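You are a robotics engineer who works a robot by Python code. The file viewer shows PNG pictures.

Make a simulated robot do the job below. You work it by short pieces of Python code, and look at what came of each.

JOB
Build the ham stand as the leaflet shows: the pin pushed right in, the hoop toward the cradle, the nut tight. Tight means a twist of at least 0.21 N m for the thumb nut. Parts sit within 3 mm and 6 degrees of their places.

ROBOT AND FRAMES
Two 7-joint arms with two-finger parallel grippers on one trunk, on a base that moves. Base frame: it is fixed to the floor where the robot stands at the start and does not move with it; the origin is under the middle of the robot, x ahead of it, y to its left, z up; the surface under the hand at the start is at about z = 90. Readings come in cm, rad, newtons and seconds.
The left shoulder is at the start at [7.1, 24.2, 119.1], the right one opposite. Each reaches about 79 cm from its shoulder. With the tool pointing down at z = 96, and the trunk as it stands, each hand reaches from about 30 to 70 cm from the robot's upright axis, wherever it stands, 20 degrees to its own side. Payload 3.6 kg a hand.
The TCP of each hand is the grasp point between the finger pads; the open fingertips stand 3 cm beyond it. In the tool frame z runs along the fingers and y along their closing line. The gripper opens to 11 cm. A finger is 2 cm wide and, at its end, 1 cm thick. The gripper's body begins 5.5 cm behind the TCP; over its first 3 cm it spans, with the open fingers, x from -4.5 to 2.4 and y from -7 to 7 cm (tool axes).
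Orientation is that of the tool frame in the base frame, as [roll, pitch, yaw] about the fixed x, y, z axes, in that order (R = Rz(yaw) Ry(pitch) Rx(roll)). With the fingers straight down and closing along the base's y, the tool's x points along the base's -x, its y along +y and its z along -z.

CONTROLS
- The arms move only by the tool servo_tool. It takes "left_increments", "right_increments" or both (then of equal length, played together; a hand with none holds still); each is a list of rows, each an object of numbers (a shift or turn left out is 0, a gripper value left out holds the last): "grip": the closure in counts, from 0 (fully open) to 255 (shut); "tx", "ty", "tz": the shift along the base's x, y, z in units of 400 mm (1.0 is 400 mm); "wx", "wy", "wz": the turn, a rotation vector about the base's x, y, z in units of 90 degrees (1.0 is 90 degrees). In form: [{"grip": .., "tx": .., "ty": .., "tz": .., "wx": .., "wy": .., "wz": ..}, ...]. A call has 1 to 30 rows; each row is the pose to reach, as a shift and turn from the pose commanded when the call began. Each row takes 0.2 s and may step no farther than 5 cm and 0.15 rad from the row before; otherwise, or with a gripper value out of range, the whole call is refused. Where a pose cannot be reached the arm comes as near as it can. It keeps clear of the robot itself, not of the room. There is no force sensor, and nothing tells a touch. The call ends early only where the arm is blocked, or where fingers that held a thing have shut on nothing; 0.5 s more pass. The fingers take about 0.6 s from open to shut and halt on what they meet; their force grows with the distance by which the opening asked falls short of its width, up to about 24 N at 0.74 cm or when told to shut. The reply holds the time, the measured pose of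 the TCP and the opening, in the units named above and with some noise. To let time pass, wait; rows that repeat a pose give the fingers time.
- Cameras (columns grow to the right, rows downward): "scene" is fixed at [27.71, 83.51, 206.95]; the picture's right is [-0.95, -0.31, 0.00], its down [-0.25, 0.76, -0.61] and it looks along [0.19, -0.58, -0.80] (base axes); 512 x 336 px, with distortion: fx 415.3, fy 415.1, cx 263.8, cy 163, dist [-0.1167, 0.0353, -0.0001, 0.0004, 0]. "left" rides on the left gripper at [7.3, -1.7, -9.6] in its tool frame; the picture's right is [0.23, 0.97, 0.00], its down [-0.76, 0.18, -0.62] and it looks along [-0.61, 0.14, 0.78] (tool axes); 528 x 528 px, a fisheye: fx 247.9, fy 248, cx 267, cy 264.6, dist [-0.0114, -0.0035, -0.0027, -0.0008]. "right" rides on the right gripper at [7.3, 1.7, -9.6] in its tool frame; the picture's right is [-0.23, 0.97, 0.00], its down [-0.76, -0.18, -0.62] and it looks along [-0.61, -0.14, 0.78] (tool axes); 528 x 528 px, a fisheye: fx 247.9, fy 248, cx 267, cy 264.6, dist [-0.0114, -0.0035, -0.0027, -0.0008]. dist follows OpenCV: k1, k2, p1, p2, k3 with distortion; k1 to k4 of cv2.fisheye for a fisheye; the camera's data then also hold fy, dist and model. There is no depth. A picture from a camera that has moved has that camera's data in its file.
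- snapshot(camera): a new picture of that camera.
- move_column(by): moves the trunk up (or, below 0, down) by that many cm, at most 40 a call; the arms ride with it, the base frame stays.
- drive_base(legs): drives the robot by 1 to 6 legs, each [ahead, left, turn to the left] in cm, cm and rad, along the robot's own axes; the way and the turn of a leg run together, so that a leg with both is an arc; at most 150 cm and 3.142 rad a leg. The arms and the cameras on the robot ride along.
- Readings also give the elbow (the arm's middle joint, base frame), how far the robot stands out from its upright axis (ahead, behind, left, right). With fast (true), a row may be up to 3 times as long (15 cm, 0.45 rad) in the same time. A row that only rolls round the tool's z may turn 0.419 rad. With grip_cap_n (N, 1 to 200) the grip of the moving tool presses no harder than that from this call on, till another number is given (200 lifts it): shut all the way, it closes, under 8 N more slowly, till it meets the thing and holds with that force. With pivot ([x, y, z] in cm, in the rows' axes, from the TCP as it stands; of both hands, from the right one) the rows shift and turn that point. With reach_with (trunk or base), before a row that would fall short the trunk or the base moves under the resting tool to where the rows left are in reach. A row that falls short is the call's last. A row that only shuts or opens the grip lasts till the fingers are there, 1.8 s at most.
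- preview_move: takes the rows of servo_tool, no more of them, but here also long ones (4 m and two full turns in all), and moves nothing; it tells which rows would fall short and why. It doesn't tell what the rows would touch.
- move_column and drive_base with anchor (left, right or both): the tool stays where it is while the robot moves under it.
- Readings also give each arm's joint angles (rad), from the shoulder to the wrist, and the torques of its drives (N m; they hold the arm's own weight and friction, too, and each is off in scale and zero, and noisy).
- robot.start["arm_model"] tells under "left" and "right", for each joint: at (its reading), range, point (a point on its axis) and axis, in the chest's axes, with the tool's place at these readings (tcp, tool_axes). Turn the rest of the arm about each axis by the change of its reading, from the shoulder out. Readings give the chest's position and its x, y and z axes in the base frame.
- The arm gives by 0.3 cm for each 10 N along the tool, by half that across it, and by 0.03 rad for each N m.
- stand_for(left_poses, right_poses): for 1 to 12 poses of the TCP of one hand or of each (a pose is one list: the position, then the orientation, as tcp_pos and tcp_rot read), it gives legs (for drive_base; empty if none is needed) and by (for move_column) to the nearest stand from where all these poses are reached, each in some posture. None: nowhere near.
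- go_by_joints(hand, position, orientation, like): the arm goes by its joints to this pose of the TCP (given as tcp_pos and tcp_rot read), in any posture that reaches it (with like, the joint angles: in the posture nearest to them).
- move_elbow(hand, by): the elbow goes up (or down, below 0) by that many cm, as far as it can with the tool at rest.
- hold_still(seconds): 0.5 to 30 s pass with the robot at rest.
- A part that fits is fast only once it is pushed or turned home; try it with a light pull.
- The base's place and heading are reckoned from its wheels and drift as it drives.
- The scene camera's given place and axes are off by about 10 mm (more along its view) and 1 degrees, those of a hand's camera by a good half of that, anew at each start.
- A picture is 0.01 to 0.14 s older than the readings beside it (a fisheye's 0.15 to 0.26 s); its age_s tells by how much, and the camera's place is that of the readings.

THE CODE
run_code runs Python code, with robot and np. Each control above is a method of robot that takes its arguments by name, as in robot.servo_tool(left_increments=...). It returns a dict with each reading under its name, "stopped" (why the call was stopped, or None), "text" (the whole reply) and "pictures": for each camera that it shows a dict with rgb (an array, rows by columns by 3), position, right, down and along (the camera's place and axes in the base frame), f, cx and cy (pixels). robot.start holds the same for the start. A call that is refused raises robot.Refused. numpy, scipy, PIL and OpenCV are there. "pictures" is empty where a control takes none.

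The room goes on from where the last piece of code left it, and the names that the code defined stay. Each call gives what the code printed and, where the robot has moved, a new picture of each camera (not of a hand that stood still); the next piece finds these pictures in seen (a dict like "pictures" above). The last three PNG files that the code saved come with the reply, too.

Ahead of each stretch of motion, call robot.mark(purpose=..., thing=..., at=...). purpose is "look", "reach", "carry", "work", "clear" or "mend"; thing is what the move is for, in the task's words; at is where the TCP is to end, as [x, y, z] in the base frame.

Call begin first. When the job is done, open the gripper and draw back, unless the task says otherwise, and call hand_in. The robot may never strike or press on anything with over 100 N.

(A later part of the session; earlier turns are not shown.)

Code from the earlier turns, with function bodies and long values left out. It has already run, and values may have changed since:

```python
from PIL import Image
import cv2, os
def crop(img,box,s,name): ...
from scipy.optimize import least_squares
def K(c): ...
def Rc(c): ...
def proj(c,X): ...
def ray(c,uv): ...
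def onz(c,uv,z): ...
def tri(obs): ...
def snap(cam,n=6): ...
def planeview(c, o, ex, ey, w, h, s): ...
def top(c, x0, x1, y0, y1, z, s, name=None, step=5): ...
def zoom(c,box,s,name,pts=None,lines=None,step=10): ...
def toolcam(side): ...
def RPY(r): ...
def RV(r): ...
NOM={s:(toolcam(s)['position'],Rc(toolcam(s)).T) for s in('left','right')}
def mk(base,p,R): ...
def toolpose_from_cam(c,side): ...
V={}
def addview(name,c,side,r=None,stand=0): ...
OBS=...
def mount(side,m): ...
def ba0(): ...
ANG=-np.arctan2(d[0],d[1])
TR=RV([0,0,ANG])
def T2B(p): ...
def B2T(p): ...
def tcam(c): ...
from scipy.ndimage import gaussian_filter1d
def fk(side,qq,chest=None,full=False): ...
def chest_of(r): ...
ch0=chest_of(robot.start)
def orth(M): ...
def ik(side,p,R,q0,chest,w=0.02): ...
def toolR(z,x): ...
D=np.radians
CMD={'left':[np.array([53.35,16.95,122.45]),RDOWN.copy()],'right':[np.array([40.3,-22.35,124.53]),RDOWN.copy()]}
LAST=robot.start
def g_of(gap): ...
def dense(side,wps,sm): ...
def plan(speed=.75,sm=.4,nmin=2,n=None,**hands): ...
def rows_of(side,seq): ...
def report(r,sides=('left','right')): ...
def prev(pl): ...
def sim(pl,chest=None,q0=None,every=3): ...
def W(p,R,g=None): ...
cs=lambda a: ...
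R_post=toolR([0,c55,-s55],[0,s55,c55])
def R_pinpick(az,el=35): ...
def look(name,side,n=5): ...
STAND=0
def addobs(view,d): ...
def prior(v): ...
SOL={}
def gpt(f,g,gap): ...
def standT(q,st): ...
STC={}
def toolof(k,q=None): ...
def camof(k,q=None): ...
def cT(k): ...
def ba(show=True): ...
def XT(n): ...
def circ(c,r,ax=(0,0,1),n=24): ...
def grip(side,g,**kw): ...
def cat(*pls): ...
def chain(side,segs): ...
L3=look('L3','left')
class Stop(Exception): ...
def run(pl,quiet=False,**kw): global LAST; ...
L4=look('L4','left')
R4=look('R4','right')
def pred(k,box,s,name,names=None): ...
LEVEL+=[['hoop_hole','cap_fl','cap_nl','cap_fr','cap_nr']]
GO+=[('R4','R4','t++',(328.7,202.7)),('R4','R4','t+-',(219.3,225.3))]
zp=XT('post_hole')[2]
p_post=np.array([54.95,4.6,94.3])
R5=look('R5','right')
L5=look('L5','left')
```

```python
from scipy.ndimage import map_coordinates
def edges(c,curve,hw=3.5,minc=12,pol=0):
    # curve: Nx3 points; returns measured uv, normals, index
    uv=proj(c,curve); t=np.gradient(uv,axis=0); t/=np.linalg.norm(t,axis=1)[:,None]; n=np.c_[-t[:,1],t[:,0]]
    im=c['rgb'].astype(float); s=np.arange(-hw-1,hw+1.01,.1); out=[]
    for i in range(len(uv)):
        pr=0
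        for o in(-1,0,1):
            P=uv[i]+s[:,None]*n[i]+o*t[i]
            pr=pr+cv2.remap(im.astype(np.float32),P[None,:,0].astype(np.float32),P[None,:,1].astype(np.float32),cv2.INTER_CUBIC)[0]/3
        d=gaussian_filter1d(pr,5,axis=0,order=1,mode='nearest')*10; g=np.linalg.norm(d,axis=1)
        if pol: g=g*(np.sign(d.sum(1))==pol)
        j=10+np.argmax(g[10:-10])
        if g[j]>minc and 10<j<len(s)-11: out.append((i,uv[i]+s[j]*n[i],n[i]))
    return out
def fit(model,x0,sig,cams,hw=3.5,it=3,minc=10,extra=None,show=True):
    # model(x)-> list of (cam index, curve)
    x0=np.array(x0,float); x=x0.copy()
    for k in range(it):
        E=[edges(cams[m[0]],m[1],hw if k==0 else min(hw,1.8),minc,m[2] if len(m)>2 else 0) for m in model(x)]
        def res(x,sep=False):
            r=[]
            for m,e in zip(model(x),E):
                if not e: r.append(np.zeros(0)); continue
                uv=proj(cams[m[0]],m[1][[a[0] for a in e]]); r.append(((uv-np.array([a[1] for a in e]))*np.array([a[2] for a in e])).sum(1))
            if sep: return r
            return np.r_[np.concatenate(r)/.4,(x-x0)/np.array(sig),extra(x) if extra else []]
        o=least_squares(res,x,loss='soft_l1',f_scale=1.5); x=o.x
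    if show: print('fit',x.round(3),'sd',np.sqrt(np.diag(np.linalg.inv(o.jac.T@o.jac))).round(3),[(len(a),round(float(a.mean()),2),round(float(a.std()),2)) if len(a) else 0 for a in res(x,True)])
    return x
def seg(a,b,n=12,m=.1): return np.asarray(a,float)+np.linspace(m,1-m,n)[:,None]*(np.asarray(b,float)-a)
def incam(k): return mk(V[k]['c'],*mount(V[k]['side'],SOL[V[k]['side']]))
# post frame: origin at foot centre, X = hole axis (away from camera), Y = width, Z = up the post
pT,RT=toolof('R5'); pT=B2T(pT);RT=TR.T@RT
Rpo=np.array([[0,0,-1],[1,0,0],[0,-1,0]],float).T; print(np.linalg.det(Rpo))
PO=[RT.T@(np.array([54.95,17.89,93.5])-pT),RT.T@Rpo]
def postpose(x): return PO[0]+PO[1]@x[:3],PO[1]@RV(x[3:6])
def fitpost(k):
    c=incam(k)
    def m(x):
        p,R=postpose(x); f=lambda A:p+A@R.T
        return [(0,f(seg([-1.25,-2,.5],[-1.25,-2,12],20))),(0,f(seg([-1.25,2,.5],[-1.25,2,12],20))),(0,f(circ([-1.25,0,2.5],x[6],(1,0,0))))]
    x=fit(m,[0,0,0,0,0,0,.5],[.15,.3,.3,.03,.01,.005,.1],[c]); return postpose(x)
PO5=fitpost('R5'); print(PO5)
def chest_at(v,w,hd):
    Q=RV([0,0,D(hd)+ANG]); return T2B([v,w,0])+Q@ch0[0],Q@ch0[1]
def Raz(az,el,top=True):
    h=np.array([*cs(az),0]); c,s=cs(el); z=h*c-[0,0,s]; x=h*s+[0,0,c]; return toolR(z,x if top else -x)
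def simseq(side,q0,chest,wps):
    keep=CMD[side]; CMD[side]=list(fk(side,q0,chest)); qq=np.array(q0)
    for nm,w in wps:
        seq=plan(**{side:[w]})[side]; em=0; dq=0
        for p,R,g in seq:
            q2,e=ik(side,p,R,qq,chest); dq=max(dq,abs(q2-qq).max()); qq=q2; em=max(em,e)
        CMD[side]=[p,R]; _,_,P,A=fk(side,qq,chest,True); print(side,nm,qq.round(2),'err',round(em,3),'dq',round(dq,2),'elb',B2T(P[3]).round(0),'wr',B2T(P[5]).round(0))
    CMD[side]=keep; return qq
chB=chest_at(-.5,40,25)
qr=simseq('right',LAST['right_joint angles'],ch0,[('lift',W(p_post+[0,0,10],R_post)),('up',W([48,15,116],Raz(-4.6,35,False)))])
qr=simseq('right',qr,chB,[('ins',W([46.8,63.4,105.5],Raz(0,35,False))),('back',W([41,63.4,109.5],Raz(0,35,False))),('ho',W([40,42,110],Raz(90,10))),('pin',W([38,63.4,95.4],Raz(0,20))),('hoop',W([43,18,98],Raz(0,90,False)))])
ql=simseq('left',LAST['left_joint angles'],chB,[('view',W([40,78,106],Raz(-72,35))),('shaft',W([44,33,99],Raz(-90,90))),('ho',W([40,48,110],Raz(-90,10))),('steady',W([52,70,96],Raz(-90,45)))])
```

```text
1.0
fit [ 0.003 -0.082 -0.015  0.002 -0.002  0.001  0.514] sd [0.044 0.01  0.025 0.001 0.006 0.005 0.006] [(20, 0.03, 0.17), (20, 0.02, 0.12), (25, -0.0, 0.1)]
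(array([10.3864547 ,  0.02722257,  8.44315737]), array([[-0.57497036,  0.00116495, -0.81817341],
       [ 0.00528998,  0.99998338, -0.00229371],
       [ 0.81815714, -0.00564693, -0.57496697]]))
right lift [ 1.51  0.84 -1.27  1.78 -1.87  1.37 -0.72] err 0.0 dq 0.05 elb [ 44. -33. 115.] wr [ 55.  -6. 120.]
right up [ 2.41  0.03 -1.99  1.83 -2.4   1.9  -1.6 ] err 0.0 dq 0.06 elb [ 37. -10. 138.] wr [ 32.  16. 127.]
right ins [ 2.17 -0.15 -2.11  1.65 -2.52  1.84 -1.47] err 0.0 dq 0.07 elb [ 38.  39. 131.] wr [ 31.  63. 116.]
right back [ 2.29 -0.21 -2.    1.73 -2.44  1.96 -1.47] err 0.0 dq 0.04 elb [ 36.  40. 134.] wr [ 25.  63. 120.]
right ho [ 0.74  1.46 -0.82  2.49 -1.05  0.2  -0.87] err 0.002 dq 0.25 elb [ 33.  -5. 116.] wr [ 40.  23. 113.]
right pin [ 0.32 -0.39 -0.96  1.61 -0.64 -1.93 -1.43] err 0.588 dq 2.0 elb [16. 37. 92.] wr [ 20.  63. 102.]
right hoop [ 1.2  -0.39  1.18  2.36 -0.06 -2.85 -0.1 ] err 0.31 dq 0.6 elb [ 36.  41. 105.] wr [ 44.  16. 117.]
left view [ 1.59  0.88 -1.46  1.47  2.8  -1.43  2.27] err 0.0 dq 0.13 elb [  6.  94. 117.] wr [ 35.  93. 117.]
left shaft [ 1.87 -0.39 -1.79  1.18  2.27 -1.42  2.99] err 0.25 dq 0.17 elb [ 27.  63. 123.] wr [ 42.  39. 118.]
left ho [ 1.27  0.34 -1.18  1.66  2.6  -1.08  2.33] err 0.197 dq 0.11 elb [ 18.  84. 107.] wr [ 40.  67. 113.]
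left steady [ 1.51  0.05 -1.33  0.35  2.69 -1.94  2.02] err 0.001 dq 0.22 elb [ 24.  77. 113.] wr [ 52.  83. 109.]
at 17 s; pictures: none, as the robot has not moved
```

```python
for z in(98.5,99,99.5,100): print(z,proj(cT('L4'),[44.11,33.05,z]).round(1))
for st in[(-.5,46,0),(-.5,50,-10),(-.5,44,10)]:
    print(st); chB=chest_at(*st)
    qr=simseq('right',[2.41,0.03,-1.99,1.83,-2.4,1.9,-1.6],chB,[('ins',W([46.8,63.4,105.5],Raz(0,35,False))),('back',W([41,63.4,109.5],Raz(0,35,False))),('mid',W([42,45,110],Raz(110,80))),('ho',W([44,40,103],Raz(100,25))),('pin',W([38,63.4,95.9],Raz(0,45))),('pin2',W([43,63.4,95.9],Raz(0,45)))])
    ql=simseq('left',LAST['left_joint angles'],chB,[('view',W([40,78,106],Raz(-72,35))),('shaft',W([44,33,98.5],Raz(-80,60))),('ho',W([44,48,104],Raz(-80,0))),('view',W([42,75,99],Raz(-90,25))),('steady',W([49,65,96],Raz(-90,35)))])
```

```text
98.5 [188.9 284.7]
99 [188.1 283.4]
99.5 [187.3 282. ]
100 [186.5 280.5]
(-0.5, 46, 0)
right ins [ 2.01 -0.39 -1.89  1.47 -2.73  1.79 -1.71] err 0.001 dq 0.15 elb [ 33.  36. 126.] wr [ 31.  63. 116.]
right back [ 2.05 -0.39 -1.73  1.62 -2.84  2.08 -1.83] err 0.001 dq 0.12 elb [ 33.  36. 128.] wr [ 25.  63. 120.]
right mid [ 1.57  0.25 -1.09  1.75 -2.45  2.39 -1.34] err 0.0 dq 0.05 elb [ 37.  17. 116.] wr [ 43.  42. 129.]
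right ho [ 0.72  0.35 -0.36  1.83 -2.12  1.9  -1.46] err 0.0 dq 0.09 elb [25. 12. 96.] wr [ 47.  23. 111.]
right pin [ 1.76 -0.39 -1.89  1.63 -2.85  1.92  1.5 ] err 0.104 dq 0.69 elb [ 34.  36. 119.] wr [ 25.  62. 110.]
right pin2 [ 1.73 -0.39 -1.9   1.47 -2.85  1.84  1.41] err 0.028 dq 0.08 elb [ 34.  36. 119.] wr [ 30.  63. 109.]
left view [ 1.54  1.63 -1.48  2.03  2.7  -1.11  2.27] err 0.0 dq 0.12 elb [  8. 101. 119.] wr [ 35.  93. 117.]
left shaft [ 2.24 -0.14 -2.32  1.62  2.5  -0.38  2.99] err 0.003 dq 0.44 elb [ 34.  64. 133.] wr [ 42.  42. 115.]
left ho [ 0.9   0.78 -1.07  1.99  2.43 -0.43  1.96] err 0.001 dq 0.31 elb [ 24.  90. 103.] wr [ 41.  67. 104.]
left view [ 0.71  1.27 -0.74  1.73  2.85 -1.43  2.03] err 0.001 dq 0.14 elb [ 14.  99. 111.] wr [ 42.  92. 107.]
left steady [ 0.98  0.92 -0.92  1.63  2.4  -1.37  2.35] err 0.0 dq 0.12 elb [ 23.  94. 106.] wr [ 49.  81. 107.]
(-0.5, 50, -10)
right ins [ 1.92 -0.39 -1.79  1.51 -2.85  1.77 -1.82] err 0.035 dq 0.3 elb [ 32.  35. 124.] wr [ 31.  63. 117.]
right back [ 2.03 -0.39 -1.69  1.69 -2.85  1.97 -1.84] err 0.038 dq 0.07 elb [ 31.  35. 127.] wr [ 26.  62. 121.]
right mid [ 1.61  0.15 -1.14  1.63 -2.42  2.35 -1.49] err 0.02 dq 0.04 elb [ 33.  18. 117.] wr [ 43.  42. 129.]
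right ho [ 0.87  0.28 -0.5   1.62 -2.08  1.96 -1.62] err 0.0 dq 0.08 elb [23. 14. 98.] wr [ 47.  23. 111.]
right pin [ 1.75 -0.39 -1.87  1.7  -2.85  1.81  1.46] err 0.099 dq 0.66 elb [ 32.  34. 119.] wr [ 26.  61. 110.]
right pin2 [ 1.71 -0.39 -1.87  1.53 -2.85  1.73  1.37] err 0.075 dq 0.08 elb [ 32.  34. 118.] wr [ 30.  62. 110.]
left view [ 1.56  1.9  -1.53  2.22  2.66 -1.    2.27] err 0.0 dq 0.14 elb [  9. 104. 120.] wr [ 35.  93. 117.]
left shaft [ 2.33 -0.13 -2.45  1.7   2.6  -0.24  2.99] err 0.08 dq 1.06 elb [ 35.  62. 135.] wr [ 42.  42. 115.]
left ho [ 1.93  0.8  -2.4   2.13  1.34  0.76  2.77] err 0.0 dq 0.2 elb [ 37.  89. 122.] wr [ 41.  67. 104.]
left view [ 1.77  1.3  -2.56  1.63 -0.01  1.45  2.99] err 0.574 dq 0.58 elb [ 26. 100. 117.] wr [42. 94. 94.]
left steady [ 1.47  1.23 -1.66  1.84  2.61 -0.87  2.04] err 0.576 dq 2.7 elb [ 28.  98. 116.] wr [ 49.  81. 107.]
(-0.5, 44, 10)
right ins [ 2.14 -0.32 -2.03  1.56 -2.54  1.74 -1.53] err 0.0 dq 0.06 elb [ 35.  38. 130.] wr [ 31.  63. 116.]
right back [ 2.28 -0.34 -1.91  1.67 -2.48  1.87 -1.53] err 0.0 dq 0.05 elb [ 32.  39. 134.] wr [ 25.  63. 120.]
right mid [ 1.82  0.51 -1.38  1.9  -1.99  1.96 -0.96] err 0.0 dq 0.06 elb [ 41.  14. 123.] wr [ 43.  42. 129.]
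right ho [ 0.92  0.95 -0.84  2.   -1.42  1.12 -1.22] err 0.0 dq 0.1 elb [ 30.   0. 106.] wr [ 47.  23. 111.]
right pin [ 1.91 -0.39 -2.01  1.64 -2.65  1.87  1.71] err 0.142 dq 0.59 elb [ 35.  40. 123.] wr [ 25.  63. 109.]
right pin2 [ 1.88 -0.33 -2.03  1.54 -2.64  1.77  1.63] err 0.0 dq 0.05 elb [ 37.  39. 123.] wr [ 30.  63. 109.]
left view [ 1.56  1.33 -1.46  1.85  2.71 -1.2   2.3 ] err 0.0 dq 0.09 elb [  7. 100. 118.] wr [ 35.  93. 117.]
left shaft [ 2.11 -0.21 -2.15  1.47  2.42 -0.57  2.99] err 0.001 dq 0.21 elb [ 32.  65. 129.] wr [ 42.  42. 115.]
left ho [ 1.02  0.6  -1.17  1.82  2.55 -0.58  1.93] err 0.0 dq 0.18 elb [ 21.  88. 103.] wr [ 41.  67. 104.]
left view [ 1.07  1.01 -1.03  1.52  2.85 -1.59  2.11] err 0.0 dq 0.14 elb [ 13.  97. 109.] wr [ 42.  92. 107.]
left steady [ 1.21  0.69 -1.16  1.4   2.51 -1.44  2.26] err 0.0 dq 0.1 elb [ 22.  91. 108.] wr [ 49.  81. 107.]
at 17 s; pictures: none, as the robot has not moved
```

```python
Image.fromarray(np.hstack([zoom(c,(165,240,235,320),7,None) for c in(L3,L4,L5)])).save('a.png')
R4b=dict(R4);R4b['rgb']=np.clip(R4['rgb']*1.8,0,255).astype(np.uint8)
zoom(R4b,(125,15,175,60),20,'b.png',step=5)
h=np.array([44.11,33.05,94.32])
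n1=np.cross(ray(cT('L4'),(194,293.5))[0],ray(cT('L4'),(206.8,264.5))[0]); n2=np.cross(ray(cT('R4'),(151.2,32.0))[0],ray(cT('R4'),(138,28))[0])
ax=np.cross(n1,n2); ax/=np.linalg.norm(ax); ax*=np.sign(ax[2]); print(ax,np.degrees(np.arccos(ax[2])))
for L in(3.5,4,4.5,5): print(L,proj(cT('L4'),h+L*ax),h+L*ax)
```

```text
[-0.11796575 -0.50532567  0.85482749] 31.259317654323784
3.5 [204.05020393 270.65891343] [43.69711986 31.28136014 97.31189623]
4 [205.72757584 266.92917481] [43.63813699 31.02869731 97.73930998]
4.5 [207.47585222 263.06809577] [43.57915411 30.77603447 98.16672373]
5 [209.29839675 259.07105847] [43.52017123 30.52337164 98.59413747]
at 17 s; pictures: a.png, b.png
```

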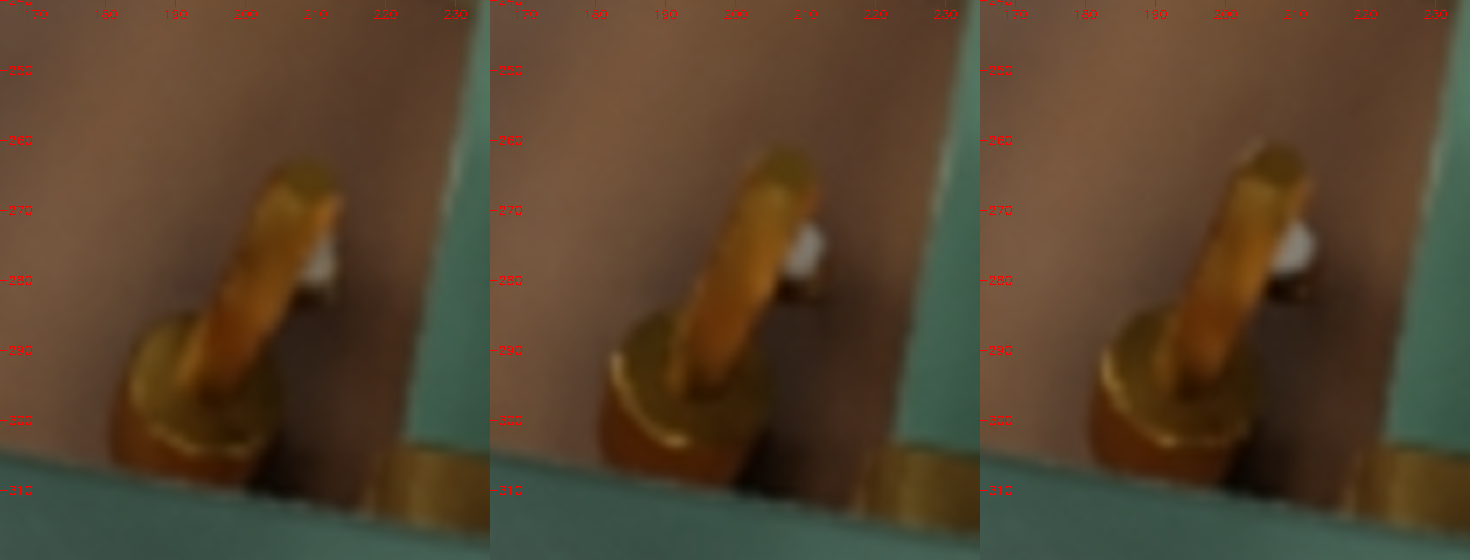

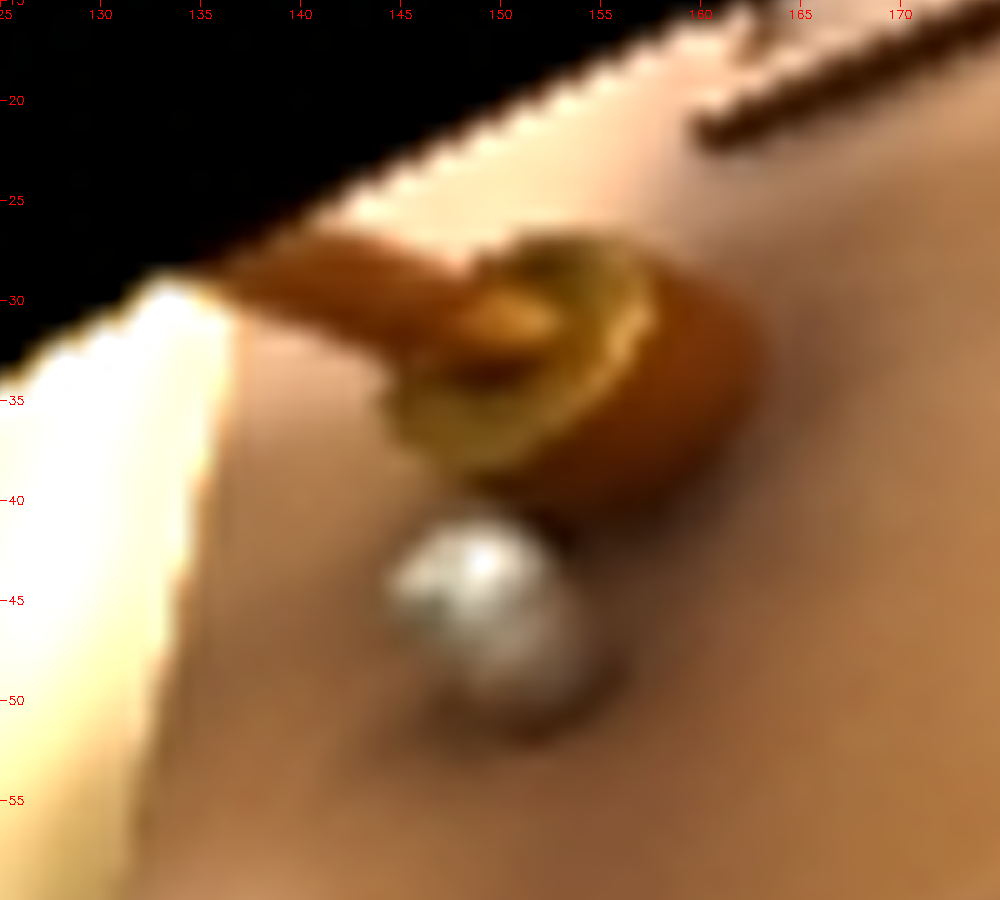

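```python
chB=chest_at(-.5,40,25)
qr=simseq('right',[2.41,0.03,-1.99,1.83,-2.4,1.9,-1.6],chB,[('ins',W([46.8,63.4,105.5],Raz(0,35,False))),('back',W([41,63.4,109.5],Raz(0,35,False))),('shaft',W([43.5,30.5,99],Raz(77,59))),('ho',W([42,46,103],Raz(100,10))),('view',W([42,50,99],Raz(90,25))),('squeeze',W([47,62,96],Raz(90,35))),('hoop',W([43,18,98],Raz(90,90)))])
qr=simseq('right',qr,chB,[('hooptop',W([47.8,63.4,118],Raz(90,90))),('nut',W([49.7,-12,94.5],Raz(90,90))),('nuttop',W([47.8,63.4,120],Raz(90,90))),('cradle',W([69,1.5,96],Raz(0,75,False))),('crset',W([44.5,30.8,97],Raz(0,75,False))),('tray',W([64,-8,94.5],Raz(80,90))),('trayset',W([47.6,43.8,96],Raz(90,90)))])
for top_ in(True,False):
    ql=simseq('left',LAST['left_joint angles'],chB,[('view',W([40,78,106],Raz(-72,35))),('ho',W([41,54,103],Raz(-80,30))),('pin',W([38,63.4,95.9],Raz(0,40,top_))),('pin2',W([43,63.4,95.9],Raz(0,40,top_)))])
    q1,e=ik('left',*W([40,78,106],Raz(-72,35))[:2],np.array([1.5,.9,-1.3,1.6,-1.6,1.4,-.8]),chB,.001)
    ql=simseq('left',q1,chB,[('view',W([40,78,106.1],Raz(-72,35))),('ho',W([41,54,103],Raz(-80,30))),('pin',W([38,63.4,95.9],Raz(0,40,top_))),('pin2',W([43,63.4,95.9],Raz(0,40,top_)))])
```

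```text
right ins [ 2.17 -0.15 -2.11  1.65 -2.52  1.84 -1.47] err 0.0 dq 0.07 elb [ 38.  39. 131.] wr [ 31.  63. 116.]
right back [ 2.29 -0.21 -2.    1.73 -2.44  1.96 -1.48] err 0.0 dq 0.04 elb [ 36.  40. 134.] wr [ 25.  63. 120.]
right shaft [ 1.5   1.58 -1.52  2.47 -1.98  1.09 -0.31] err 0.0 dq 0.12 elb [ 32.  -6. 119.] wr [ 41.  21. 115.]
right ho [ 0.93  1.2  -1.15  2.2  -0.73  0.41 -1.49] err 0.001 dq 0.26 elb [ 38.  -0. 110.] wr [ 45.  28. 106.]
right view [ 1.14  1.06 -1.37  2.26 -2.2   0.44  0.01] err 0.005 dq 0.86 elb [ 41.   4. 110.] wr [ 42.  33. 107.]
right squeeze [ 1.32  0.61 -1.45  1.8  -2.15  0.67 -0.09] err 0.0 dq 0.1 elb [ 46.  18. 109.] wr [ 47.  46. 107.]
right hoop [ 1.67  1.67 -1.62  2.4  -2.21  1.83 -0.97] err 0.0 dq 0.11 elb [ 29.  -7. 119.] wr [ 43.  18. 117.]
right hooptop [ 2.08 -0.   -1.57  0.96 -2.06  2.22 -0.93] err 0.0 dq 0.19 elb [ 41.  36. 130.] wr [ 48.  63. 137.]
right nut [ 1.8   1.94 -1.79  1.52 -2.12  1.72 -2.07] err 0.0 dq 0.17 elb [ 21. -10. 118.] wr [ 50. -12. 114.]
right nuttop [ 2.11 -0.03 -1.56  0.9  -2.08  2.29 -1.  ] err 0.0 dq 0.19 elb [ 40.  37. 131.] wr [ 48.  63. 139.]
right cradle [ 2.37  1.37 -2.56  1.36 -1.87  1.17 -2.99] err 0.098 dq 0.61 elb [ 36.  -3. 122.] wr [ 63.   3. 114.]
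right crset [ 2.26  1.05 -2.35  2.46 -2.32  1.48 -1.73] err 0.068 dq 0.17 elb [ 41.   4. 126.] wr [ 40.  31. 115.]
right tray [ 2.16  1.36 -2.45  0.92 -1.67  1.53 -1.94] err 0.0 dq 0.16 elb [ 36.  -3. 121.] wr [ 64.  -8. 114.]
right trayset [ 2.01  0.64 -2.07  1.93 -1.85  1.41 -0.34] err 0.0 dq 0.17 elb [ 46.  17. 125.] wr [ 48.  44. 115.]
left view [ 1.59  0.88 -1.46  1.47  2.8  -1.43  2.27] err 0.0 dq 0.13 elb [  6.  94. 117.] wr [ 35.  93. 117.]
left ho [ 1.53  0.52 -1.54  1.73  2.45 -0.89  2.39] err 0.0 dq 0.09 elb [ 16.  88. 114.] wr [ 38.  70. 112.]
left pin [ 2.14  0.2  -2.56  2.33  2.85  1.3   2.07] err 0.111 dq 0.49 elb [ 20.  81. 130.] wr [ 22.  65. 106.]
left pin2 [ 2.12  0.17 -2.56  2.15  2.85  1.13  2.16] err 0.164 dq 0.09 elb [ 21.  81. 129.] wr [ 26.  65. 105.]
left view [ 1.41  0.84 -1.17  1.47 -1.37  1.55 -1.64] err 0.0 dq 0.0 elb [  6.  94. 113.] wr [ 35.  93. 117.]
left ho [ 1.29  0.48 -1.23  1.73 -1.51  1.13 -1.15] err 0.0 dq 0.08 elb [ 15.  87. 108.] wr [ 38.  70. 112.]
left pin [ 2.16  0.28 -2.33  2.24 -2.85  1.1   1.71] err 0.145 dq 0.35 elb [ 19.  83. 130.] wr [ 26.  63. 111.]
left pin2 [ 2.09  0.26 -2.31  2.08 -2.85  1.02  1.68] err 0.115 dq 0.08 elb [ 20.  83. 129.] wr [ 30.  63. 110.]
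left view [ 1.59  0.88 -1.46  1.47  2.8  -1.43  2.27] err 0.0 dq 0.13 elb [  6.  94. 117.] wr [ 35.  93. 117.]
left ho [ 1.53  0.52 -1.54  1.73  2.45 -0.89  2.39] err 0.0 dq 0.09 elb [ 16.  88. 114.] wr [ 38.  70. 112.]
left pin [ 1.69  0.56 -1.98  2.3   0.76 -1.45  2.08] err 0.0 dq 0.1 elb [ 15.  89. 117.] wr [ 23.  63. 108.]
left pin2 [ 1.71  0.48 -1.95  2.11  0.79 -1.3   1.98] err 0.0 dq 0.09 elb [ 17.  88. 118.] wr [ 28.  63. 108.]
left view [ 1.41  0.84 -1.17  1.47 -1.37  1.55 -1.64] err 0.0 dq 0.0 elb [  6.  94. 113.] wr [ 35.  93. 117.]
left ho [ 1.29  0.48 -1.23  1.73 -1.51  1.13 -1.15] err 0.0 dq 0.08 elb [ 15.  87. 108.] wr [ 38.  70. 112.]
left pin [ 2.16  0.28 -2.34  2.24 -2.85  1.1  -1.42] err 0.143 dq 0.21 elb [ 19.  83. 130.] wr [ 26.  63. 111.]
left pin2 [ 2.09  0.26 -2.31  2.08 -2.85  1.02 -1.46] err 0.115 dq 0.08 elb [ 20.  83. 129.] wr [ 30.  63. 110.]
at 17 s; pictures: none, as the robot has not moved
```

```python
print('fridge foot',onz(cT('L0'),[(438,200),(451,187),(412,268)],0).round(0))
R_up=(np.array([[1,0,0],[0,1,0],[0,0,1.]])@PO5[1].T)   # post frame aligned with the table frame
print(R_up.round(3))
foot_off=R_up@PO5[0]; print(foot_off)
p_up=np.array([47.8,63.4-42,101.7])-foot_off
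pr=chain('right',[([W(p_post+[0,0,6],R_post),W(p_up,R_up)],dict(n=29,sm=.3))])
pll=plan(left=[W([40,39,109],Raz(-60,10,False)@RV([0,0,-.02]),g_of(4.5))],n=29)
pl={**pr,**pll}
print([B2T(p+R@PO5[0]).round(0).tolist() for p,R,g in pr['right']][::2])
print([B2T(p+R@NOM['left'][0]).round(0).tolist() for p,R,g in pll['left']][::2])
prev(pl); sim(pl,every=4)
```

```text
fridge foot [[ 15. 155.   0.]
 [  1. 156.   0.]
 [ 65. 185.   0.]]
[[-0.575  0.005  0.818]
 [ 0.001  1.    -0.006]
 [-0.818 -0.002 -0.575]]
[  0.93606984  -0.00835612 -13.35252007]
[[55.0, 18.0, 95.0], [55.0, 18.0, 99.0], [53.0, 19.0, 99.0], [52.0, 20.0, 99.0], [50.0, 21.0, 99.0], [49.0, 21.0, 98.0], [48.0, 21.0, 98.0], [47.0, 22.0, 98.0], [47.0, 22.0, 98.0], [47.0, 22.0, 98.0], [46.0, 21.0, 99.0], [47.0, 21.0, 99.0], [47.0, 21.0, 100.0], [47.0, 21.0, 101.0], [48.0, 21.0, 102.0]]
[[40.0, 36.0, 118.0], [39.0, 35.0, 119.0], [37.0, 35.0, 119.0], [35.0, 35.0, 118.0], [33.0, 35.0, 117.0], [31.0, 36.0, 116.0], [30.0, 37.0, 115.0], [29.0, 38.0, 113.0], [29.0, 39.0, 111.0], [28.0, 40.0, 109.0], [29.0, 42.0, 108.0], [29.0, 43.0, 106.0], [31.0, 45.0, 105.0], [32.0, 46.0, 104.0], [33.0, 47.0, 104.0]]
29 rows: every row is in reach
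right 3 [ 1.48  0.81 -1.33  1.78 -1.95  1.34 -0.74] 0.0 elb [ 44. -32. 114.] wr [ 54.  -5. 117.] tcp [ 55.   5. 101.]
right 7 [ 1.67  0.68 -1.46  1.78 -2.09  1.51 -0.85] 0.0 elb [ 45. -27. 118.] wr [ 51.   1. 121.] tcp [ 53.   8. 103.]
right 11 [ 1.84  0.52 -1.59  1.77 -2.18  1.65 -0.98] 0.0 elb [ 46. -22. 123.] wr [ 48.   6. 124.] tcp [ 52.  11. 106.]
right 15 [ 2.    0.35 -1.71  1.74 -2.25  1.75 -1.13] 0.0 elb [ 45. -17. 127.] wr [ 44.  11. 125.] tcp [ 51.  13. 108.]
right 19 [ 2.13  0.18 -1.82  1.7  -2.29  1.81 -1.29] 0.0 elb [ 43. -13. 131.] wr [ 39.  16. 126.] tcp [ 50.  16. 110.]
right 23 [ 2.25  0.01 -1.9   1.66 -2.33  1.84 -1.46] 0.0 elb [ 40.  -8. 134.] wr [ 35.  19. 126.] tcp [ 48.  19. 113.]
right 27 [ 2.35 -0.12 -1.97  1.64 -2.37  1.84 -1.62] 0.0 elb [ 36.  -5. 136.] wr [ 32.  21. 126.] tcp [ 47.  21. 115.]
right 28 [ 2.36 -0.14 -1.98  1.63 -2.38  1.84 -1.64] 0.0 elb [ 36.  -5. 137.] wr [ 31.  22. 126.] tcp [ 47.  21. 115.]
left 3 [ 1.56  1.01 -1.39  1.77  2.59 -1.22  2.05] 0.0 elb [  7.  55. 117.] wr [ 35.  47. 118.] tcp [ 40.  33. 107.]
left 7 [ 1.47  1.07 -1.28  1.83  2.47 -1.14  1.66] 0.0 elb [  5.  55. 116.] wr [ 33.  47. 118.] tcp [ 40.  34. 107.]
left 11 [ 1.36  1.11 -1.17  1.88  2.4  -1.05  1.21] 0.0 elb [  3.  56. 115.] wr [ 31.  48. 118.] tcp [ 40.  35. 108.]
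left 15 [ 1.21  1.14 -1.03  1.89  2.41 -0.97  0.7 ] 0.0 elb [  2.  56. 113.] wr [ 30.  49. 116.] tcp [ 40.  36. 108.]
left 19 [ 1.05  1.13 -0.87  1.86  2.5  -0.97  0.15] 0.0 elb [  1.  55. 111.] wr [ 29.  51. 115.] tcp [ 40.  37. 108.]
left 23 [ 0.91  1.08 -0.7   1.78  2.62 -1.07 -0.36] 0.0 elb [  1.  55. 109.] wr [ 29.  53. 113.] tcp [ 40.  38. 109.]
left 27 [ 0.84  0.99 -0.56  1.67  2.71 -1.27 -0.76] 0.0 elb [  2.  53. 107.] wr [ 30.  55. 112.] tcp [ 40.  39. 109.]
left 28 [ 0.84  0.98 -0.55  1.66  2.72 -1.29 -0.8 ] 0.0 elb [  2.  53. 106.] wr [ 31.  55. 112.] tcp [ 40.  39. 109.]
at 17 s; pictures: scene
```

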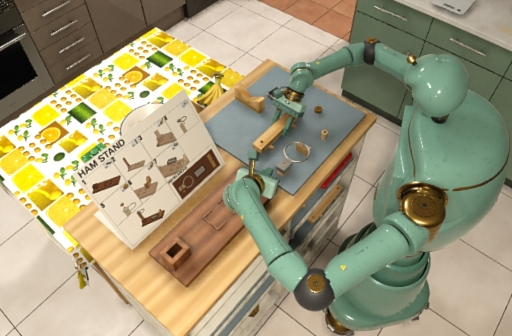

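```python
pll=plan(left=[W([38,37,106],Raz(-40,-5,False),g_of(4.5))],n=29)
print([B2T(p+R@NOM['left'][0]).round(0).tolist() for p,R,g in pll['left']][::2])
pr=chain('right',[([W(p_post+[0,0,8],R_post),W(p_up,R_up)],dict(n=29,sm=.35))])
pl={**pr,**pll}; prev(pl); qq=sim(pll,every=4)
chB=chest_at(0,42,20.5)
dpin=np.array([*(np.array(cs(-72))*cs(38)[0]),cs(38)[1]]); zl=np.array([*cs(-35),0]); Rho=toolR(zl,-dpin); print(np.degrees(np.arccos(zl@dpin)))
ql=simseq('left',qq['left'],chB,[('ho',W([41,53,105],Rho)),('pin',W([38,63.4,95.9],Raz(0,50,False))),('pin2',W([43,63.4,95.9],Raz(0,50,False)))])
```

```text
[[40.0, 35.0, 118.0], [38.0, 35.0, 119.0], [36.0, 34.0, 118.0], [34.0, 33.0, 118.0], [32.0, 33.0, 116.0], [30.0, 33.0, 115.0], [29.0, 33.0, 113.0], [28.0, 33.0, 111.0], [27.0, 34.0, 108.0], [27.0, 35.0, 106.0], [27.0, 36.0, 104.0], [27.0, 37.0, 102.0], [28.0, 39.0, 100.0], [29.0, 40.0, 99.0], [30.0, 41.0, 98.0]]
29 rows: every row is in reach
left 3 [ 1.59  1.03 -1.42  1.83  2.48 -1.16  2.14] 0.0 elb [  6.  55. 117.] wr [ 34.  46. 119.] tcp [ 40.  32. 107.]
left 7 [ 1.53  1.11 -1.36  1.98  2.19 -0.99  1.89] 0.0 elb [  4.  56. 117.] wr [ 30.  45. 119.] tcp [ 40.  33. 107.]
left 11 [ 1.44  1.2  -1.32  2.11  1.89 -0.78  1.61] 0.0 elb [  1.  56. 116.] wr [ 27.  44. 117.] tcp [ 39.  34. 106.]
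left 15 [ 1.33  1.28 -1.3   2.19  1.62 -0.5   1.26] 0.0 elb [ -2.  56. 115.] wr [ 25.  44. 115.] tcp [ 39.  35. 106.]
left 19 [ 1.22  1.33 -1.31  2.2   1.58 -0.18  0.65] 0.001 elb [ -4.  56. 115.] wr [ 23.  45. 111.] tcp [ 39.  35. 106.]
left 23 [ 0.44  1.15 -0.49  2.12  2.24 -0.33 -0.5 ] 0.001 elb [ -6.  54. 107.] wr [ 22.  47. 108.] tcp [ 38.  36. 106.]
left 27 [ 0.26  0.87 -0.17  1.99  2.43 -0.72 -0.99] 0.0 elb [-5. 49. 99.] wr [ 23.  49. 105.] tcp [ 38.  37. 106.]
left 28 [ 0.26  0.84 -0.15  1.97  2.45 -0.76 -1.04] 0.0 elb [-5. 48. 98.] wr [ 23.  49. 104.] tcp [ 38.  37. 106.]
50.99904309930221
left ho [ 0.3   0.19 -0.62  2.26  0.78 -0.82 -0.64] err 0.001 dq 0.34 elb [ 3. 73. 89.] wr [ 25.  64. 105.]
left pin [ 0.17 -0.39 -0.34  2.33  0.48 -2.18  0.49] err 0.0 dq 0.13 elb [ 6. 56. 91.] wr [ 26.  63. 110.]
left pin2 [ 0.32 -0.39 -0.3   2.14  0.46 -2.11  0.5 ] err 0.0 dq 0.1 elb [10. 58. 91.] wr [ 31.  63. 110.]
at 17 s; pictures: scene
```

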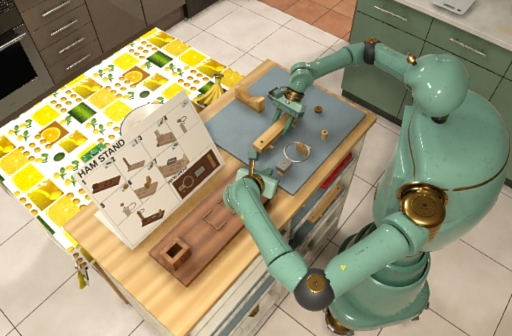

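```python
pll=plan(left=[W([39,39,107],R_pinpick(-72),g_of(4.5))],n=14); pll['left']+= [pll['left'][-1]]*15
robot.mark(purpose='carry',thing='post',at=T2B([46.8,63.4,105.5]).round(1).tolist())
r=run({**pr,**pll})
R6=look('R6','right');L6=look('L6','left')
PO6=fitpost('R6')
```

```text
t 23.3 stopped None
right T [ 46.77  21.52 114.99] err [-0.09  0.11 -0.06] [ 0.003 -0.001 -0.001] gap 3.98 
  q [2.375, -0.145, -1.983, 1.635, -2.361, 1.829, -1.634] tau [12.56, 5.84, 4.14, -5.06, -0.75, -0.28, 0.07] elbow [ 36.  -5. 137.]
left T [ 39.06  38.82 106.88] err [ 0.06 -0.18 -0.12] [-0.005 -0.001 -0.006] gap 4.33 
  q [1.585, 1.075, -1.433, 1.602, 2.815, -1.419, 2.285] tau [14.48, 1.91, 7.02, -0.67, 0.84, 0.45, 0.08] elbow [  5.  56. 117.]
R6 cam-cmd (tool axes) [-0.23 -0.03  0.09] (T) [ 0.21 -0.03  0.14] [ 0.0009 -0.0022 -0.0017] cam-read [-0.34 -0.14  0.13] fk-cmd [-0.19  0.07  0.16]
L6 cam-cmd (tool axes) [-0.   -0.08  0.12] (T) [ 0.1  -0.07 -0.07] [-0.0025 -0.0013 -0.0037] cam-read [-0.01 -0.08 -0.11] fk-cmd [-0.09 -0.16  0.06]
fit [ 0.086 -0.098 -0.044  0.003 -0.009 -0.001  0.51 ] sd [0.048 0.011 0.026 0.001 0.007 0.005 0.007] [(20, -0.04, 0.18), (20, -0.04, 0.37), (25, -0.01, 0.22)]
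at 23 s; pictures: scene, right, left
```

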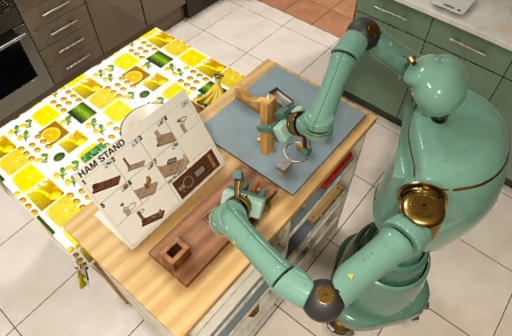

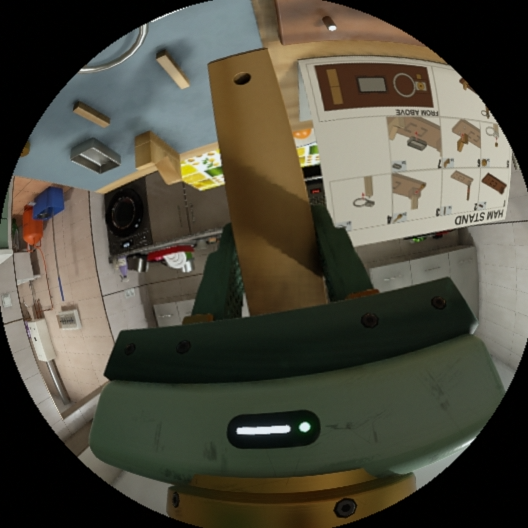

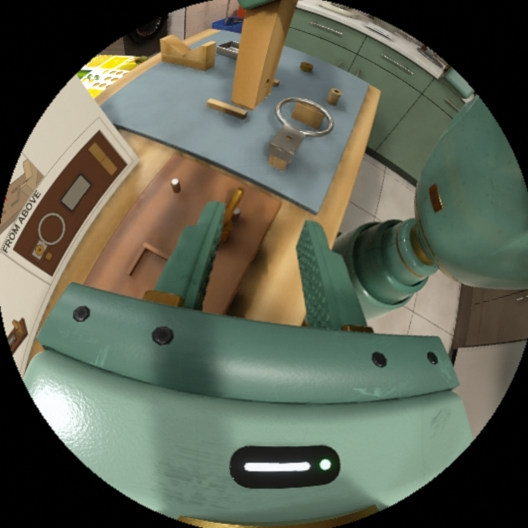

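```python
def basepose(r): 
    x,y,h=r['robot x, y, heading']; return np.array([x,y,0]),RV([0,0,h])
def drive(legs):
    global LAST,STAND
    p0,Q0=basepose(LAST); r=robot.drive_base(legs=legs); LAST=r; p1,Q1=basepose(r); Q=Q1@Q0.T
    for s in CMD: CMD[s]=[p1+Q@(CMD[s][0]-p0),Q@CMD[s][1]]
    STAND+=1; STC[STAND]=T2B([48,50,0])*[1,1,0]; report(r); print(r['robot x, y, heading'],B2T(p1).round(2)); return r
d=T2B([0,42,0])@RV([0,0,.002])
r=drive([[float(d[0]),float(d[1]),0.0]])
R7=look('R7','right');L7=look('L7','left');S7=look('S7','scene')
pred('L7',(120,60,330,230),6,'a.png')
pred('R7',(130,0,350,120),6,'b.png')
im=planeview(cT('R7'),[76.2,70.5,116.1],[0,-1,0],[-.5,0,-.866],43,31,32); Image.fromarray(im).save('c.png')
```

```text
t 26.2 stopped None
left T [ 38.17  81.41 106.87] err [ 0.11  0.32 -0.13] [-0.004 -0.002  0.004] gap 4.33 
  q [1.585, 1.073, -1.433, 1.602, 2.815, -1.419, 2.285] tau [14.37, 1.62, 7.37, -0.13, 0.93, 0.34, 0.14] elbow [  4.  98. 117.]
right T [ 46.03  64.15 115.09] err [0.15 0.67 0.04] [ 0.001 -0.002  0.005] gap 3.98 
  q [2.375, -0.143, -1.983, 1.635, -2.36, 1.829, -1.634] tau [12.83, 5.07, 3.88, -5.59, -0.7, -0.17, -0.04] elbow [ 35.  37. 137.]
[13.67, 39.98, -0.001] [-1.13 42.24  0.  ]
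R7 cam-cmd (tool axes) [-0.11  0.47  0.07] (T) [0.12 0.47 0.05] [ 0.0022 -0.0018  0.004 ] cam-read [ 0.   -0.19 -0.03] fk-cmd [0.14 0.52 0.05]
L7 cam-cmd (tool axes) [-0.19 -0.38 -0.18] (T) [ 0.28  0.36 -0.06] [-0.0027 -0.0018  0.005 ] cam-read [ 0.07 -0.18 -0.03] fk-cmd [ 0.08  0.2  -0.08]
L7 {'b_nl': [277.5, 195.1], 'b_fl': [172.4, 148.2], 'fr_nr': [315.4, 83.5], 'fr_fr': [287.2, 71.6], 'fr_nl': [296.6, 105.1], 'fr_fl': [264.5, 91.4], 'sock': [241.5, 121.3], 'so_nr': [273.4, 116.0], 'so_nl': [248.3, 145.1], 'so_nr_b': [264.8, 141.8], 'si_nr': [258.9, 116.9], 'si_nl': [242.7, 134.1]}
R7 {'b_fl': [278.5, 50.1], 'sock': [229.3, 38.8], 'so_nr': [176.8, 32.2], 'so_nl': [264.4, 7.7], 'so_nr_b': [180.0, 6.8], 'si_nr': [199.9, 36.5], 'si_nl': [250.8, 22.8]}
at 26 s; pictures: scene, right, left, a.png, b.png, c.png
```

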